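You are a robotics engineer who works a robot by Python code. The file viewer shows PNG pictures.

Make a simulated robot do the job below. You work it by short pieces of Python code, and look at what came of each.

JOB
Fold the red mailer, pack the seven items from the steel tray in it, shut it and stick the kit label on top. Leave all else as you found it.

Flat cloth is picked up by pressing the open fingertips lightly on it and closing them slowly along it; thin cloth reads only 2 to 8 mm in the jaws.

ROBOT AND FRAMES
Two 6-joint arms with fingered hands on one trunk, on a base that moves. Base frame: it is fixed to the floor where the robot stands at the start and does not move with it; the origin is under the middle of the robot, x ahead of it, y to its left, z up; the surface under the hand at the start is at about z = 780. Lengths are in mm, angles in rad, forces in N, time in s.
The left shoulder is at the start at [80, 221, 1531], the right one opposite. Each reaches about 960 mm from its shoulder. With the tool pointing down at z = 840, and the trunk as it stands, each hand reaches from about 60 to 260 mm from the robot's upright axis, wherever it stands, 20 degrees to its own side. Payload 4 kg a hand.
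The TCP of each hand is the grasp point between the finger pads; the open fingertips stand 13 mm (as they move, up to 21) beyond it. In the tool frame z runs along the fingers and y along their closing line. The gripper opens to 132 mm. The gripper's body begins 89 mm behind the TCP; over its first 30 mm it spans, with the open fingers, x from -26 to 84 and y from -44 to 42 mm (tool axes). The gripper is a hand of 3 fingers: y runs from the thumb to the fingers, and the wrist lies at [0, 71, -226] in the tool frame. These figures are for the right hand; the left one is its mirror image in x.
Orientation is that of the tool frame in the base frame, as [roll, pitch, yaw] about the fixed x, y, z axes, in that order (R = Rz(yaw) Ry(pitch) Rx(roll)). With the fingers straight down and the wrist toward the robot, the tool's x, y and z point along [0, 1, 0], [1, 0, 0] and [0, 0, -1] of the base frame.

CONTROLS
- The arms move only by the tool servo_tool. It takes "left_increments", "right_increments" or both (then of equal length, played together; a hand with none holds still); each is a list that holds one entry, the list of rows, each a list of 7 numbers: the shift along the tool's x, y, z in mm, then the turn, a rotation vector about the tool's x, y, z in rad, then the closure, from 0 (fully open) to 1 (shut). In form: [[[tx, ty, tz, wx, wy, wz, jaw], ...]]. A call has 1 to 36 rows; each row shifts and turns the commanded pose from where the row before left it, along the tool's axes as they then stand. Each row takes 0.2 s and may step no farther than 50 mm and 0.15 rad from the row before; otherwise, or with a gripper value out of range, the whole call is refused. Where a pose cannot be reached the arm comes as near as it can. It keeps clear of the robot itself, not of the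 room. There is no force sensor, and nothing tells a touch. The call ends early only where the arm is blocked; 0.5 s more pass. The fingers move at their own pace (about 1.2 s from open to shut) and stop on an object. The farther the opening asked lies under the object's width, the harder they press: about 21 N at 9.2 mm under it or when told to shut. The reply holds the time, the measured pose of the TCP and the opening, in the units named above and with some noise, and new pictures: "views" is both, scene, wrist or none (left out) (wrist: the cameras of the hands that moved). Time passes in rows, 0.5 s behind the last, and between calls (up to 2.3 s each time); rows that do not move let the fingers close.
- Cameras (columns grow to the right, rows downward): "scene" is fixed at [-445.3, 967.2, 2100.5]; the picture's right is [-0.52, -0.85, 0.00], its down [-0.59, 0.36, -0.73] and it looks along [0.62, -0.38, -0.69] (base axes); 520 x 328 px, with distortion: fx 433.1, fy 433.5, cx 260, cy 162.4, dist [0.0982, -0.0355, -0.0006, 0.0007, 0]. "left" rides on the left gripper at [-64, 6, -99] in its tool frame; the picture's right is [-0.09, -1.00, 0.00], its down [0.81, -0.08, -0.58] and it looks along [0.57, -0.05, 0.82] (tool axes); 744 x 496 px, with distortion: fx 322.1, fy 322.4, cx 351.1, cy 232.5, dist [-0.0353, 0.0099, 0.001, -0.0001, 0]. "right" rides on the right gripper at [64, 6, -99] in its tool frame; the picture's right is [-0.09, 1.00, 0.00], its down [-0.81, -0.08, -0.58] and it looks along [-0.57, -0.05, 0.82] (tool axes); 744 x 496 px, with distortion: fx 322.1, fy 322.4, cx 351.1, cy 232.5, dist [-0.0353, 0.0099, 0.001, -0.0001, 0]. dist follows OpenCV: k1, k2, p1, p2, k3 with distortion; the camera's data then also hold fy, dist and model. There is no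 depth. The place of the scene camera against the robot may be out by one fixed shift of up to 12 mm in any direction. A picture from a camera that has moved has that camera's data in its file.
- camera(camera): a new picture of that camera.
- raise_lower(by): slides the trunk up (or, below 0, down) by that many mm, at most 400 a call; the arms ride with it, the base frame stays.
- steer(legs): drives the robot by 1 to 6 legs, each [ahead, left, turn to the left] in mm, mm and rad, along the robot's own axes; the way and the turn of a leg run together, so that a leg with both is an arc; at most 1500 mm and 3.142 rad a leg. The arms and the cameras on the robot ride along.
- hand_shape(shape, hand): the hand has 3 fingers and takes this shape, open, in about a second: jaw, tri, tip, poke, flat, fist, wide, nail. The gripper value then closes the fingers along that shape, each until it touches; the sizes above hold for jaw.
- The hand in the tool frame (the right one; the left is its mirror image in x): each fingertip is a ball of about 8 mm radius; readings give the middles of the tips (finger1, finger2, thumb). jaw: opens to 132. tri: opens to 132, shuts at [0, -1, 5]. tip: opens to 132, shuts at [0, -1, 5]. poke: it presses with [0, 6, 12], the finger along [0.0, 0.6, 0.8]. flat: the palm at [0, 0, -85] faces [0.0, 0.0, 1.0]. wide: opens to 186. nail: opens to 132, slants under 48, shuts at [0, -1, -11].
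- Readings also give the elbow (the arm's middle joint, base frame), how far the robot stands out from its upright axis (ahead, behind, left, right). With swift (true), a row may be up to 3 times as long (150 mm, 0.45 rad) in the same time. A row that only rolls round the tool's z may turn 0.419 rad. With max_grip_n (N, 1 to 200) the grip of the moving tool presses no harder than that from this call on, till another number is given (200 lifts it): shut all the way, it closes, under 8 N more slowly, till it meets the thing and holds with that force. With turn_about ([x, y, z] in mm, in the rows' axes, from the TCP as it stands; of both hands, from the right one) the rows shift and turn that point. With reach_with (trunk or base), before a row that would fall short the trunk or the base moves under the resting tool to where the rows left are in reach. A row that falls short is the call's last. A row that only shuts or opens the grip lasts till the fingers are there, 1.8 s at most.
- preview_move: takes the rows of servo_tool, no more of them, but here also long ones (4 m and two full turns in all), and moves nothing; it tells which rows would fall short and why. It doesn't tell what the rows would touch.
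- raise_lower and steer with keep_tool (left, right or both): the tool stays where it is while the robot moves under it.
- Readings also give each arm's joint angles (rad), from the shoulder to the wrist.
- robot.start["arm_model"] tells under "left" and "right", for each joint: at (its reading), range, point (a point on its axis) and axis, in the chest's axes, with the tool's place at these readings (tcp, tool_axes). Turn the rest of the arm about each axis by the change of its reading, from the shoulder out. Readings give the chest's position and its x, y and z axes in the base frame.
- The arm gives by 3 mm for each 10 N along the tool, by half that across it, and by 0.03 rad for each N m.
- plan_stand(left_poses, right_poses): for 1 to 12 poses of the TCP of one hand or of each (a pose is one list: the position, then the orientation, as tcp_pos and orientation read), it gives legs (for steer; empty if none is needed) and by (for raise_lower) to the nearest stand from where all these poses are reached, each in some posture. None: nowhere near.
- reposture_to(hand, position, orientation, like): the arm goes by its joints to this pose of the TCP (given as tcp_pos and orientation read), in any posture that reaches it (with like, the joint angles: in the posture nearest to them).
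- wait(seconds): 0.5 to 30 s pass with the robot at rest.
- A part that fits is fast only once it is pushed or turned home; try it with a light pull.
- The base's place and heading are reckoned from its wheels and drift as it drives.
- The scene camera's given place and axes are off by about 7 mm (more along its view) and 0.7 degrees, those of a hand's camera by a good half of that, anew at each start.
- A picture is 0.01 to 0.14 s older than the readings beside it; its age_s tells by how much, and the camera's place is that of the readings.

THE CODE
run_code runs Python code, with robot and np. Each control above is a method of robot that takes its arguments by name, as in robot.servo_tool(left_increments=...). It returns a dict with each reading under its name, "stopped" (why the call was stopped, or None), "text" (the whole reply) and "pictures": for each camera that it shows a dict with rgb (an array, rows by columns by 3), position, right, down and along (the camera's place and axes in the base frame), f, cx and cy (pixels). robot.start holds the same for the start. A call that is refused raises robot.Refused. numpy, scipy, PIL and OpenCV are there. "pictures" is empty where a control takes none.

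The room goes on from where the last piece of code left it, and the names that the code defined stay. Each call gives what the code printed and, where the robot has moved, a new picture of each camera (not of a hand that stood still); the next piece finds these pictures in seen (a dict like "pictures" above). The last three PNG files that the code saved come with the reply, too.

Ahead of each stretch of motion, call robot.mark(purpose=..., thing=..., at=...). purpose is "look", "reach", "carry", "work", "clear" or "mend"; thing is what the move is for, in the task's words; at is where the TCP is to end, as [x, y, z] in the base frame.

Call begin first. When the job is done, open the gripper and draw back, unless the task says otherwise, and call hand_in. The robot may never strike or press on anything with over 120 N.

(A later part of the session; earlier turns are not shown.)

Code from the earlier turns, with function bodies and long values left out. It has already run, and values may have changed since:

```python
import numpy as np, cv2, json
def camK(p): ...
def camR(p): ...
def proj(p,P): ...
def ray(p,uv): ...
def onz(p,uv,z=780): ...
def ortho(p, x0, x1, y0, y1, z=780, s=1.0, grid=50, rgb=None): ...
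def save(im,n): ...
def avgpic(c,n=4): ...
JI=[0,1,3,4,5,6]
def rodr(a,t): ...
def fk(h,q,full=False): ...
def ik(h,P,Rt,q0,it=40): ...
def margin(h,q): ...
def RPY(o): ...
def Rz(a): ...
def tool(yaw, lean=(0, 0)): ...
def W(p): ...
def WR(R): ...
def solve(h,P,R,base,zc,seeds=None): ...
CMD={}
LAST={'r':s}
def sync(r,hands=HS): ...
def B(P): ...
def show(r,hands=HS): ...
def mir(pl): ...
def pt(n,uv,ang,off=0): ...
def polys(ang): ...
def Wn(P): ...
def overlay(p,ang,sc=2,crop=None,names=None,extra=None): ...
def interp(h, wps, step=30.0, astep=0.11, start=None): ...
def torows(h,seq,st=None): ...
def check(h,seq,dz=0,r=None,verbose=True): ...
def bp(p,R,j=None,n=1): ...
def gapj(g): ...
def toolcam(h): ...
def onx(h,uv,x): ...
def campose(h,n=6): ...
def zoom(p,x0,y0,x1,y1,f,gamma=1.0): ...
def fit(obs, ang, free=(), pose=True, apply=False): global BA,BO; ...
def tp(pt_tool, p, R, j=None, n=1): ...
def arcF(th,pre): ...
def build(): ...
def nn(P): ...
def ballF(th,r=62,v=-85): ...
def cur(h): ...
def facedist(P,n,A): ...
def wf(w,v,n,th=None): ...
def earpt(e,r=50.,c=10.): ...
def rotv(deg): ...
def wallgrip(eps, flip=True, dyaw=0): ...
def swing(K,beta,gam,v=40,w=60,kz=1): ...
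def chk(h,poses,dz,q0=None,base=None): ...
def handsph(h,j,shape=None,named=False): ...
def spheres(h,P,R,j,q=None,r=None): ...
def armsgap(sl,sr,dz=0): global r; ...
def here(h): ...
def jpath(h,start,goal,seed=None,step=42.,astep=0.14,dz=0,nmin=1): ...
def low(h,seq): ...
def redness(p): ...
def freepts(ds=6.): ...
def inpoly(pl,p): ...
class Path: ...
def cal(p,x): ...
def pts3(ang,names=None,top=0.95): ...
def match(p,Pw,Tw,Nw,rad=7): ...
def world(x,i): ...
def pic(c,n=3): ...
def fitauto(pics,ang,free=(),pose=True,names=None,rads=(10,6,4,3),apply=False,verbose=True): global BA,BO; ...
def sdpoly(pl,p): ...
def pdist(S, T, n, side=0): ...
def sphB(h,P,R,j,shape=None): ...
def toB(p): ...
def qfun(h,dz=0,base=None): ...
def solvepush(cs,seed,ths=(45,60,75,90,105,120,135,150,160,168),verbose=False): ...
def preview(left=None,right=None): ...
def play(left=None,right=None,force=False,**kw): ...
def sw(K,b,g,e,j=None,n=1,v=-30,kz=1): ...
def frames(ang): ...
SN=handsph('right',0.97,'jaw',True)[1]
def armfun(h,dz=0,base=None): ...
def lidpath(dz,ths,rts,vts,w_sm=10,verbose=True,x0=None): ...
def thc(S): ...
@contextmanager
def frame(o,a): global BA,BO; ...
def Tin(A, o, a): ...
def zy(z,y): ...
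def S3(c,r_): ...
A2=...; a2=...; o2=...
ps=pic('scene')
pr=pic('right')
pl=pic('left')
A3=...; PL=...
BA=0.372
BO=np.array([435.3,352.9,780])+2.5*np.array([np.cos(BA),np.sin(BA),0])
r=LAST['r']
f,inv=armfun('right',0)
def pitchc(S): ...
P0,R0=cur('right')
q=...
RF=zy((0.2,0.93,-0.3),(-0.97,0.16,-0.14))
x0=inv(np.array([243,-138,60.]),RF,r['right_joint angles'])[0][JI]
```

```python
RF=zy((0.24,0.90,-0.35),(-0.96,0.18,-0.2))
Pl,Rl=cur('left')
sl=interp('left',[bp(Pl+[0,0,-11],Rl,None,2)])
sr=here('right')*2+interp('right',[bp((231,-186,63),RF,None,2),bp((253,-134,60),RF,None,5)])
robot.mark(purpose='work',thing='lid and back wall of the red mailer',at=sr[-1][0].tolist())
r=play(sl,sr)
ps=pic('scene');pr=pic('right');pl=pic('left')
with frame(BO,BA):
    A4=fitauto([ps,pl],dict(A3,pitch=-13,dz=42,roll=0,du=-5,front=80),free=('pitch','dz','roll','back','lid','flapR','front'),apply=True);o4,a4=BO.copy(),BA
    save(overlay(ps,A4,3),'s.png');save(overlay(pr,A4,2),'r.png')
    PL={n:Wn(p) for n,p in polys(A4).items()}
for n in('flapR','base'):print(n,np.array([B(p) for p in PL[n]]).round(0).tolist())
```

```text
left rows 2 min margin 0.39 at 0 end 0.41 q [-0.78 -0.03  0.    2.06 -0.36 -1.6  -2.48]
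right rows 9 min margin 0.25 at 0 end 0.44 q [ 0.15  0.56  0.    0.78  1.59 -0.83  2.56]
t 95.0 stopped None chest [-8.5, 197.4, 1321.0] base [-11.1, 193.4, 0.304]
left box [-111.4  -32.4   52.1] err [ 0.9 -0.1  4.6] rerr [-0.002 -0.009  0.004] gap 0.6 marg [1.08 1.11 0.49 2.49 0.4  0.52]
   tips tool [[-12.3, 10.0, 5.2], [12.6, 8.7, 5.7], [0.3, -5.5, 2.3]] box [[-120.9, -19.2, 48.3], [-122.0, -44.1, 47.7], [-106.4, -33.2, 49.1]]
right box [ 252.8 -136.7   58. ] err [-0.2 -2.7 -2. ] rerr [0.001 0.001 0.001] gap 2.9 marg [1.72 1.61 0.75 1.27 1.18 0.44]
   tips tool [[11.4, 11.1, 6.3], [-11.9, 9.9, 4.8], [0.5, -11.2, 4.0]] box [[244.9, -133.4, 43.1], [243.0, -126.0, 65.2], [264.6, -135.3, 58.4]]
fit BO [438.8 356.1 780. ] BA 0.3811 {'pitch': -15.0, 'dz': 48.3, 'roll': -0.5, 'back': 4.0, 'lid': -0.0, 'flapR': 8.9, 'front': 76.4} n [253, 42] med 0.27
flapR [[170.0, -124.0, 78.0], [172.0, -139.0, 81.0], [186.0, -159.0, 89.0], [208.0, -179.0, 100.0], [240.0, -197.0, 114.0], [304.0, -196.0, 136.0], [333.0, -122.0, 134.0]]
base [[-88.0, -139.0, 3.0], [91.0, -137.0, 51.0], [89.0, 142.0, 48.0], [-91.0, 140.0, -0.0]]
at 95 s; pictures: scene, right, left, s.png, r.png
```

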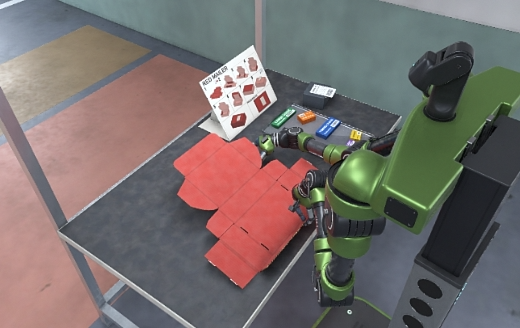

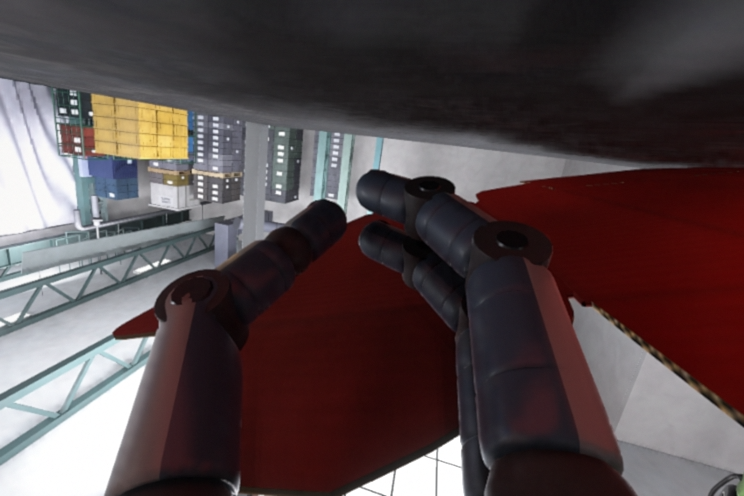

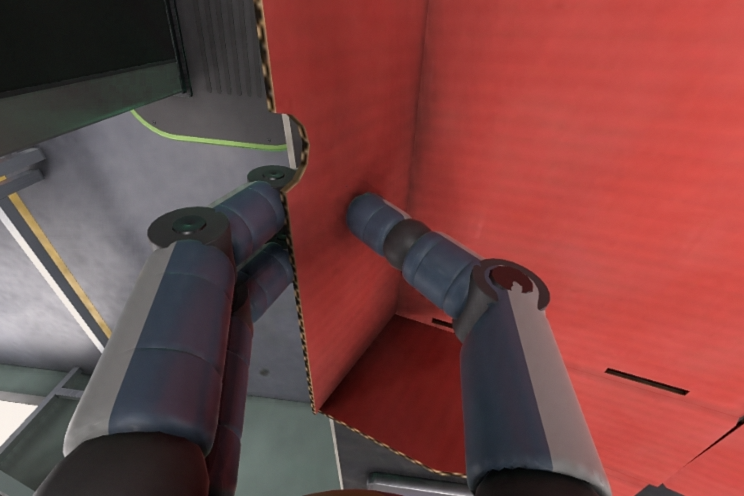

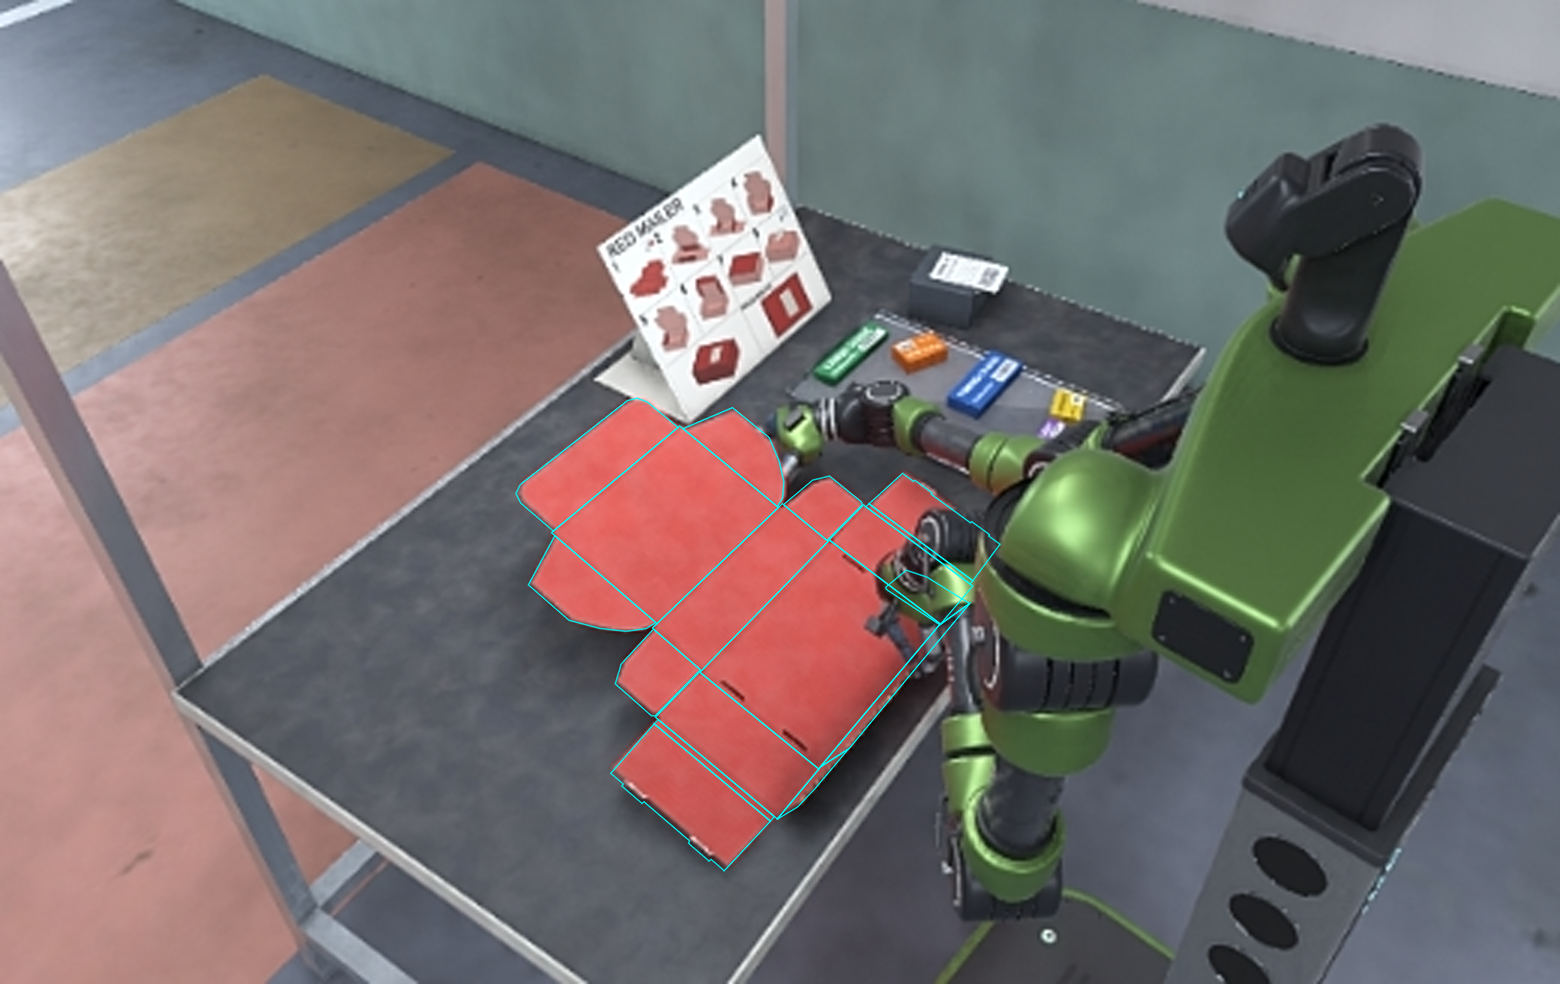

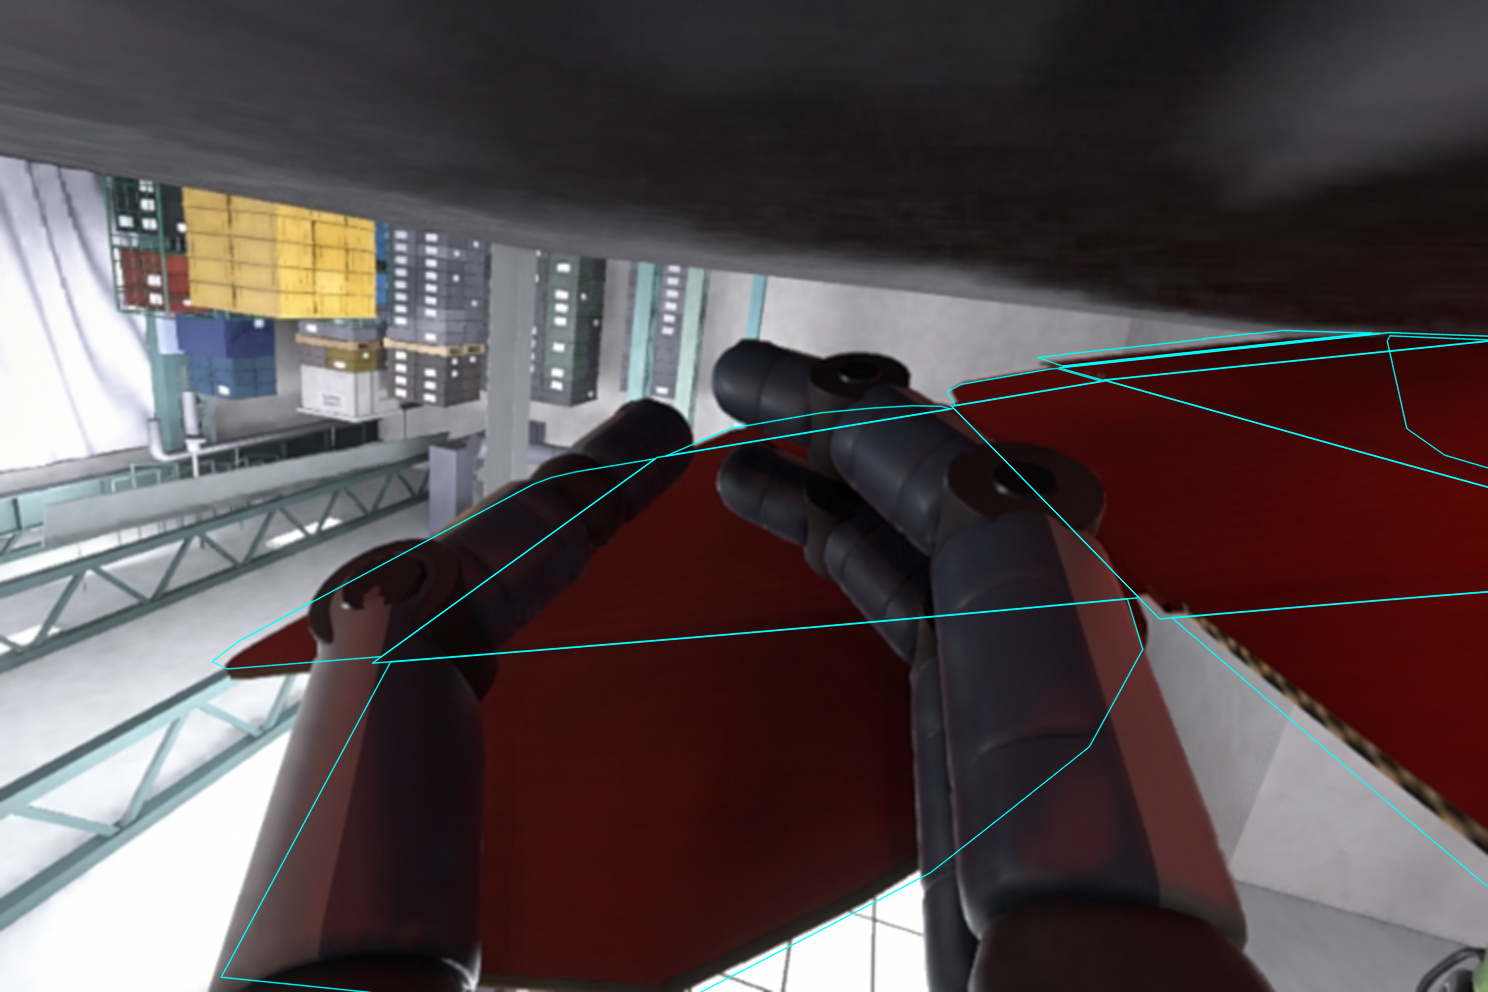

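```python
BA=a4;BO=o4+1.3*np.array([np.cos(a4),np.sin(a4),0])
RV=tool(180)
Pl,Rl=cur('left');print(Pl)
sl=interp('left',[bp((-113,-30,66),tool(178,(-3,0)),gapj(95),5),bp((-95,-10,84),RV,0.05,2),bp((-30,45,82),RV,0),bp((-2,60,62),RV,0,2),bp((-2,60,20),RV,0,4),bp((-2,60,5),RV,0,2)])
check('left',sl);print(armsgap(sl,here('right')).round(0))
robot.mark(purpose='work',thing='base of the red mailer',at=sl[-1][0].tolist())
r=play(sl,None)
ps=pic('scene');pr=pic('right');pl=pic('left')
with frame(BO,BA):
    A5=fitauto([ps,pl],dict(back=38,lid=5,flapR=15,front=41,earFR=104),free=('back','lid','flapR','front'),apply=True);o5,a5=BO.copy(),BA
    save(overlay(ps,A5,3),'s.png');save(overlay(pl,A5,2),'l.png')
```

```text
[-115.87   -32.914   47.5  ]
left rows 18 min margin 0.32 at 11 end 0.37 q [-0.43 -0.05  0.    1.92 -0.33 -1.26 -2.63]
[109. 109. 109. 110. 110. 121. 131. 151. 173. 196. 205. 215. 214. 213. 213. 213. 213. 213.]
left rows 18 min margin 0.32 at 11 end 0.37 q [-0.43 -0.05  0.    1.92 -0.33 -1.26 -2.63]
t 99.2 stopped None chest [-12.1, 196.9, 1320.6] base [-11.2, 193.3, 0.304]
left box [-2.8 57.  13.3] err [-0.8 -3.   8.3] rerr [ 0.009 -0.033  0.006] gap 130.2 marg [1.42 1.08 0.6  2.5  0.75 0.39]
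   tips tool [[-12.6, 75.5, 3.5], [11.7, 78.6, 2.2], [0.3, -85.4, -1.4]] box [[-78.2, 69.1, 7.2], [-81.2, 44.8, 8.5], [82.5, 57.2, 17.6]]
fit BO [440.9 348.  780. ] BA 0.3370 {'back': 51.6, 'lid': -30.5, 'flapR': -42.5, 'front': 41.0} n [29, 2] med 0.17
at 99 s; pictures: scene, left, s.png, l.png
```

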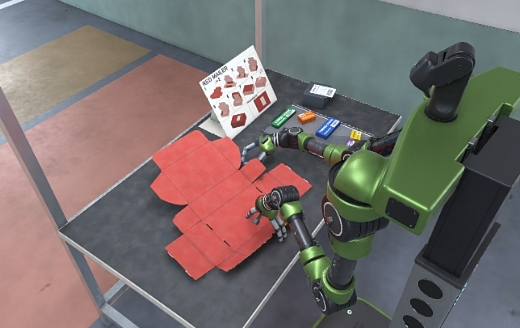

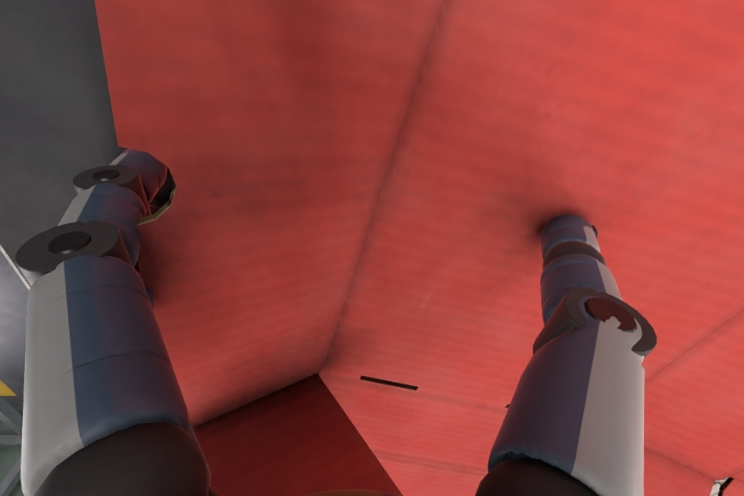

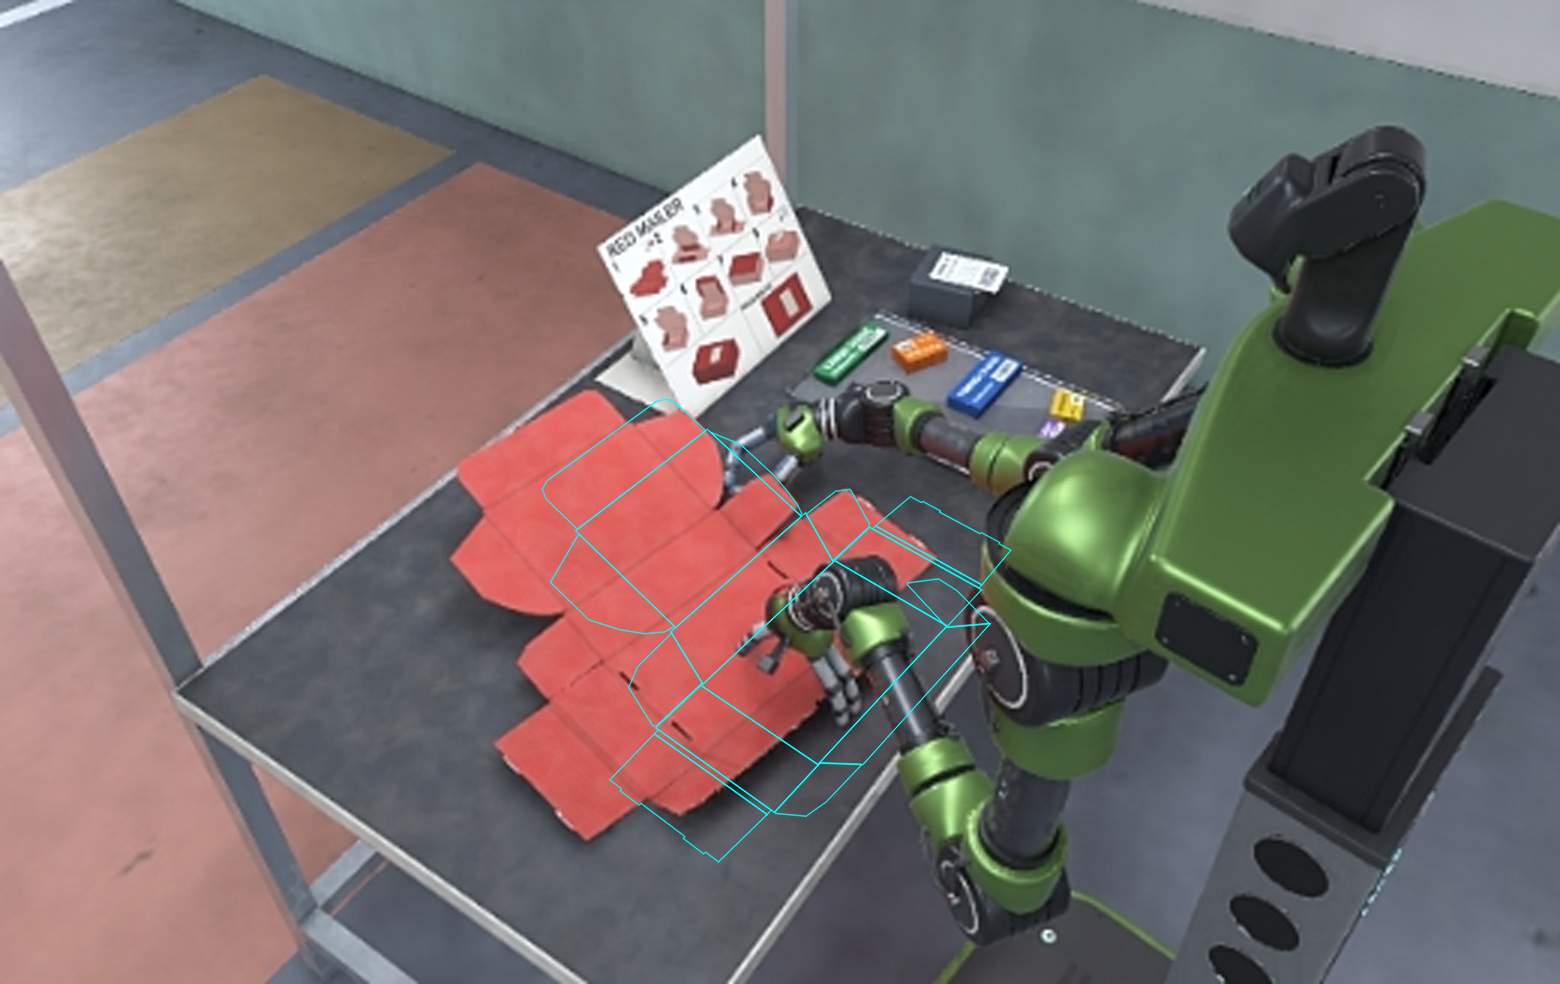

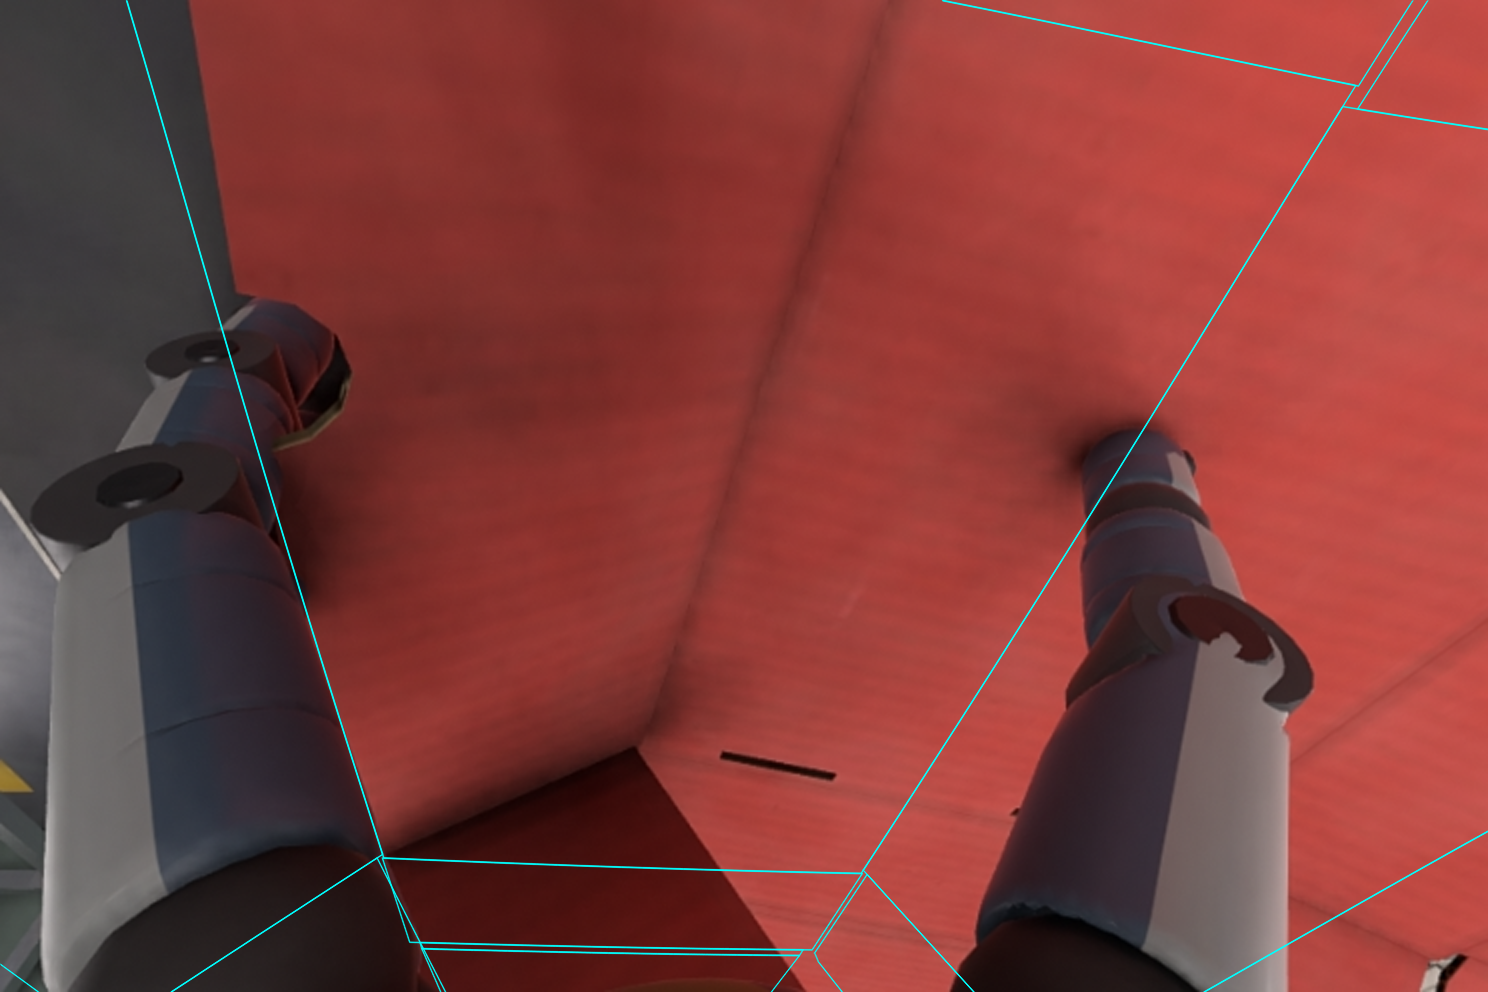

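```python
with frame(W((85,70,0)),0.30):
    obs=[(ps,'inL',(-85,311.5),S3(585,840)),(ps,'inL',(85,311.5),S3(495,745)),(ps,'flapL',(321.5,202.5),S3(450,559)),(ps,'flapL',(253.5,202.5),S3(482,598)),
     (ps,'flapR',(321.5,-202.5),S3(677,408)),(ps,'lid',(354.5,-127.5),S3(630,426)),(ps,'lid',(354.5,127.5),S3(484,510)),(ps,'lid',(174.5,127.5),S3(563,613)),(ps,'base',(50,133.3),S3(629,681)),(ps,'base',(-50,133.3),S3(682,730)),(ps,'base',(50,-133.3),S3(777,570)),
     (ps,'inR',(85,-311.5),S3(857,490)),(ps,'inR',(-85,-311.5),S3(932,552)),
     (pl,'base',(-50,-133.3),(389,383)),(pl,'base',(-93,-136.5),(318,374))]
    A5=fit(obs,dict(pitch=-8,dz=20,roll=0,du=0,front=41,back=15,earFR=104),free=('pitch','dz','roll','back','lid','flapR'),apply=True)
    A5=fitauto([ps,pl,pr],A5,free=('pitch','dz','roll','back','lid','flapR','front'),apply=True,rads=(6,4,3));o5,a5=BO.copy(),BA
    save(overlay(ps,A5,3),'s.png');save(overlay(pr,A5,2),'r.png');save(overlay(pl,A5,2),'l.png')
    PL={n:Wn(p) for n,p in polys(A5).items()}
for n in('flapR','base','front','tuck'):print(n,np.array([B(p) for p in PL[n]]).round(0).tolist())
show(r)
```

```text
BO [512.8 447.7 780. ] BA 0.2411 {'pitch': np.float64(-4.4), 'dz': np.float64(16.1), 'roll': np.float64(0.7), 'back': np.float64(5.4), 'lid': np.float64(13.7), 'flapR': np.float64(56.7)} res [-0.   0.1 -0.7  0.1 -0.   0.1  0.1  0.4 -0.1 -1.1  0.1 -0.7 -0.4  0.5  1.5  0.5 -0.6 -0.7 -0.3 -0.5 -0.3 -0.2 -3.9  0.8  1.   2.3 -2.4  0.1  1.2  0.1]
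fit BO [511.3 448.  780. ] BA 0.2427 {'pitch': -6.6, 'dz': 20.2, 'roll': 0.1, 'back': 3.2, 'lid': 13.8, 'flapR': 36.7, 'front': 39.8} n [248, 1, 65] med 0.3
flapR [[256.0, -92.0, 36.0], [254.0, -104.0, 45.0], [260.0, -122.0, 62.0], [276.0, -140.0, 83.0], [300.0, -159.0, 107.0], [362.0, -168.0, 135.0], [412.0, -114.0, 105.0]]
base [[-10.0, -67.0, -1.0], [173.0, -93.0, 21.0], [212.0, 184.0, 21.0], [29.0, 209.0, -0.0]]
front [[-10.0, -64.0, -1.0], [28.0, 206.0, -0.0], [-39.0, 216.0, 44.0], [-77.0, -55.0, 44.0]]
tuck [[418.0, -111.0, 107.0], [452.0, 134.0, 107.0], [504.0, 127.0, 130.0], [516.0, 119.0, 136.0], [519.0, 105.0, 138.0], [491.0, -101.0, 138.0], [483.0, -114.0, 135.0], [470.0, -119.0, 130.0]]
t 99.2 stopped None chest [-12.1, 196.9, 1320.6] base [-11.2, 193.3, 0.304]
left box [-2.8 57.  13.3] err [-0.8 -3.   8.3] rerr [ 0.009 -0.033  0.006] gap 130.2 marg [1.42 1.08 0.6  2.5  0.75 0.39]
   tips tool [[-12.6, 75.5, 3.5], [11.7, 78.6, 2.2], [0.3, -85.4, -1.4]] box [[-78.2, 69.1, 7.2], [-81.2, 44.8, 8.5], [82.5, 57.2, 17.6]]
right box [ 248.6 -139.3   58.1] err [ 0.1 -1.4 -1.9] rerr [-0.004  0.003 -0.001] gap 3.9 marg [1.72 1.61 0.75 1.27 1.18 0.44]
   tips tool [[11.7, 9.0, 4.8], [-11.9, 9.9, 4.8], [0.5, -11.2, 4.0]] box [[242.4, -137.9, 43.9], [239.0, -128.5, 65.3], [260.4, -138.0, 58.4]]
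at 99 s; pictures: s.png, r.png, l.png
```

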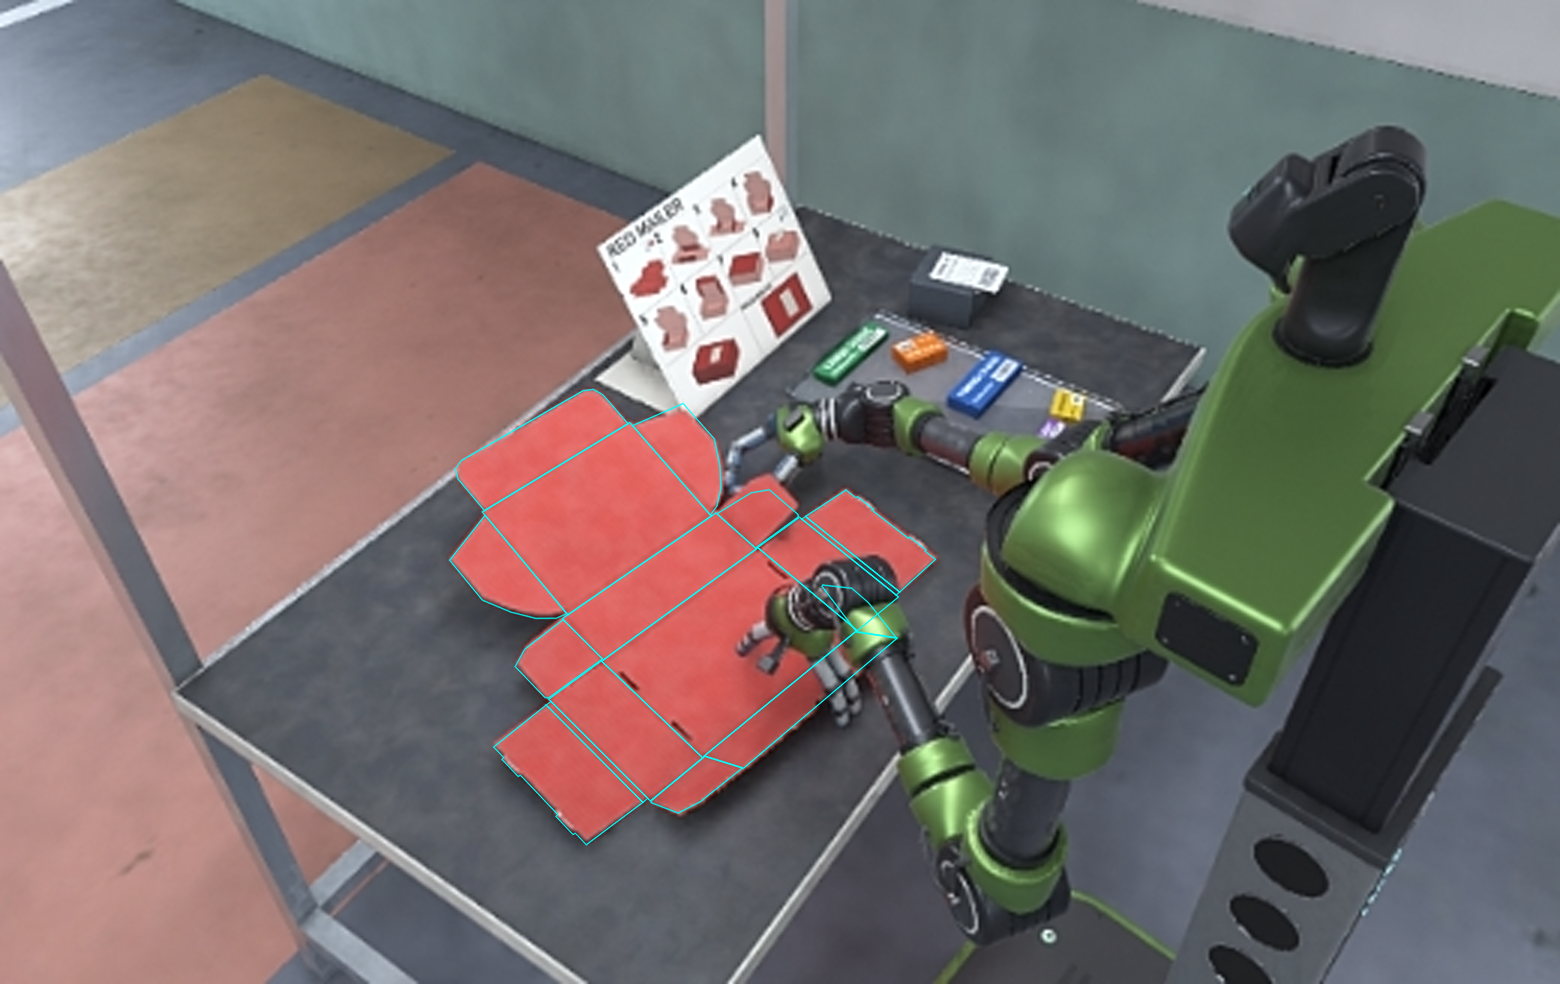

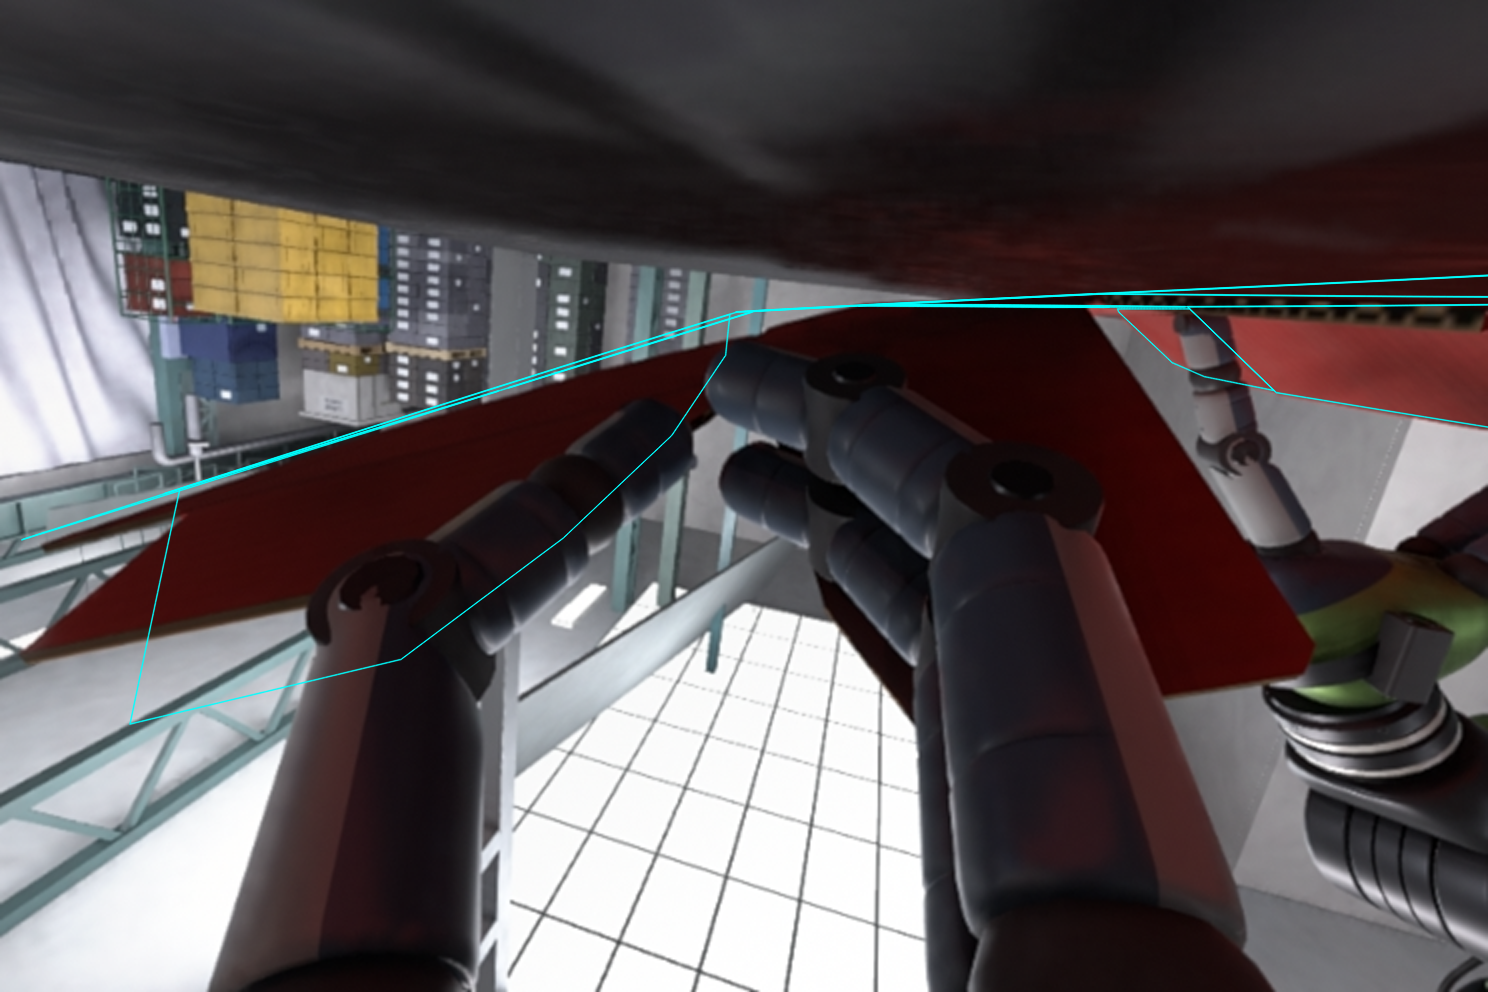

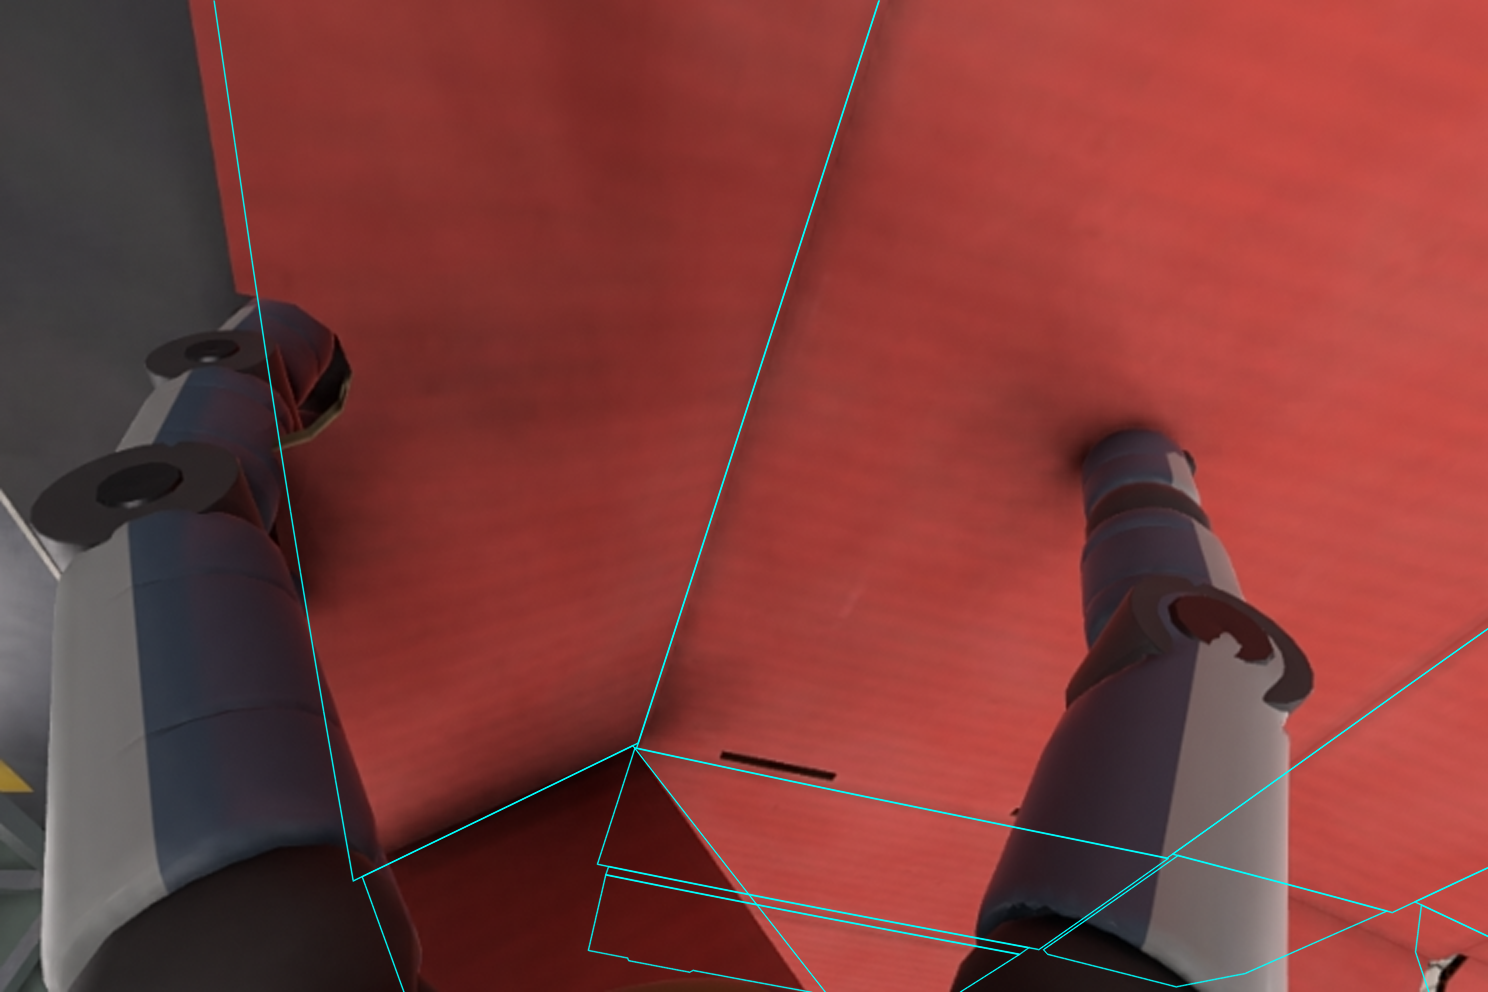

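```python
def H2(c,r_): return ((c+0.5)/2-0.5,(r_+0.5)/2-0.5)
with frame(o5,a5):
    obs2=obs+[(pr,'flapR',(321.5,-202.5),H2(22,658)),(pr,'earBR',(95,-222),H2(1314,645)),(pr,'earBR',(98.5,-225),H2(1308,675)),(pr,'lid',(354.5,-127.5),H2(165,533)),(pr,'back',(93,-136.5),H2(1088,312))]
    A6=fit(obs2,dict(A5,flapR=5,earBR=40),free=('pitch','dz','roll','back','lid','flapR','earBR'),apply=True)
    A6=fitauto([ps,pl,pr],A6,free=('pitch','dz','roll','back','lid','tuck','flapR','front','earBR'),apply=True,rads=(6,4,3));o5,a5=BO.copy(),BA
    save(overlay(ps,A6,3),'s.png');save(overlay(pr,A6,2),'r.png')
    PL={n:Wn(p) for n,p in polys(A6).items()}
for n in('flapR','base','earBR','back','tuck'):print(n,np.array([B(p) for p in PL[n]]).round(0).tolist())
```

```text
BO [508.7 450.3 780. ] BA 0.2483 {'pitch': np.float64(-6.9), 'dz': np.float64(23.8), 'roll': np.float64(0.0), 'back': np.float64(9.3), 'lid': np.float64(7.6), 'flapR': np.float64(7.1), 'earBR': np.float64(33.4)} res [ 0.3  2.1 -0.9  1.1 -1.  -0.7 -0.6 -0.3  2.  -0.3 -0.7 -2.8 -1.5 -0.6  1.1 -0.5 -0.7 -0.3 -0.2  0.6 -0.5 -0.7 -4.3 -0.4  0.8  2.1 -3.1  1.9 -0.7 -0.8 -0.9  0.6  1.5  1.5 -2.  -2.4 13.3 -1.1 -0.9
 -0.3]
fit BO [507.6 449.6 780. ] BA 0.2423 {'pitch': -5.2, 'dz': 21.6, 'roll': -0.3, 'back': 13.9, 'lid': 1.7, 'tuck': 1.8, 'flapR': 8.1, 'front': 33.6, 'earBR': 32.7} n [260, 1, 132] med 0.27
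flapR [[250.0, -89.0, 51.0], [250.0, -104.0, 54.0], [260.0, -126.0, 62.0], [279.0, -149.0, 74.0], [307.0, -171.0, 88.0], [370.0, -180.0, 112.0], [409.0, -111.0, 112.0]]
base [[-13.0, -64.0, 7.0], [170.0, -90.0, 23.0], [209.0, 187.0, 22.0], [25.0, 212.0, 5.0]]
earBR [[172.0, -87.0, 24.0], [148.0, -156.0, 68.0], [150.0, -159.0, 71.0], [204.0, -166.0, 90.0], [223.0, -148.0, 81.0], [245.0, -97.0, 49.0]]
back [[171.0, -87.0, 23.0], [208.0, 184.0, 22.0], [285.0, 173.0, 48.0], [247.0, -97.0, 50.0]]
tuck [[415.0, -108.0, 114.0], [450.0, 138.0, 112.0], [502.0, 131.0, 134.0], [514.0, 123.0, 140.0], [517.0, 108.0, 142.0], [489.0, -98.0, 143.0], [481.0, -111.0, 141.0], [468.0, -115.0, 136.0]]
at 99 s; pictures: s.png, r.png
```

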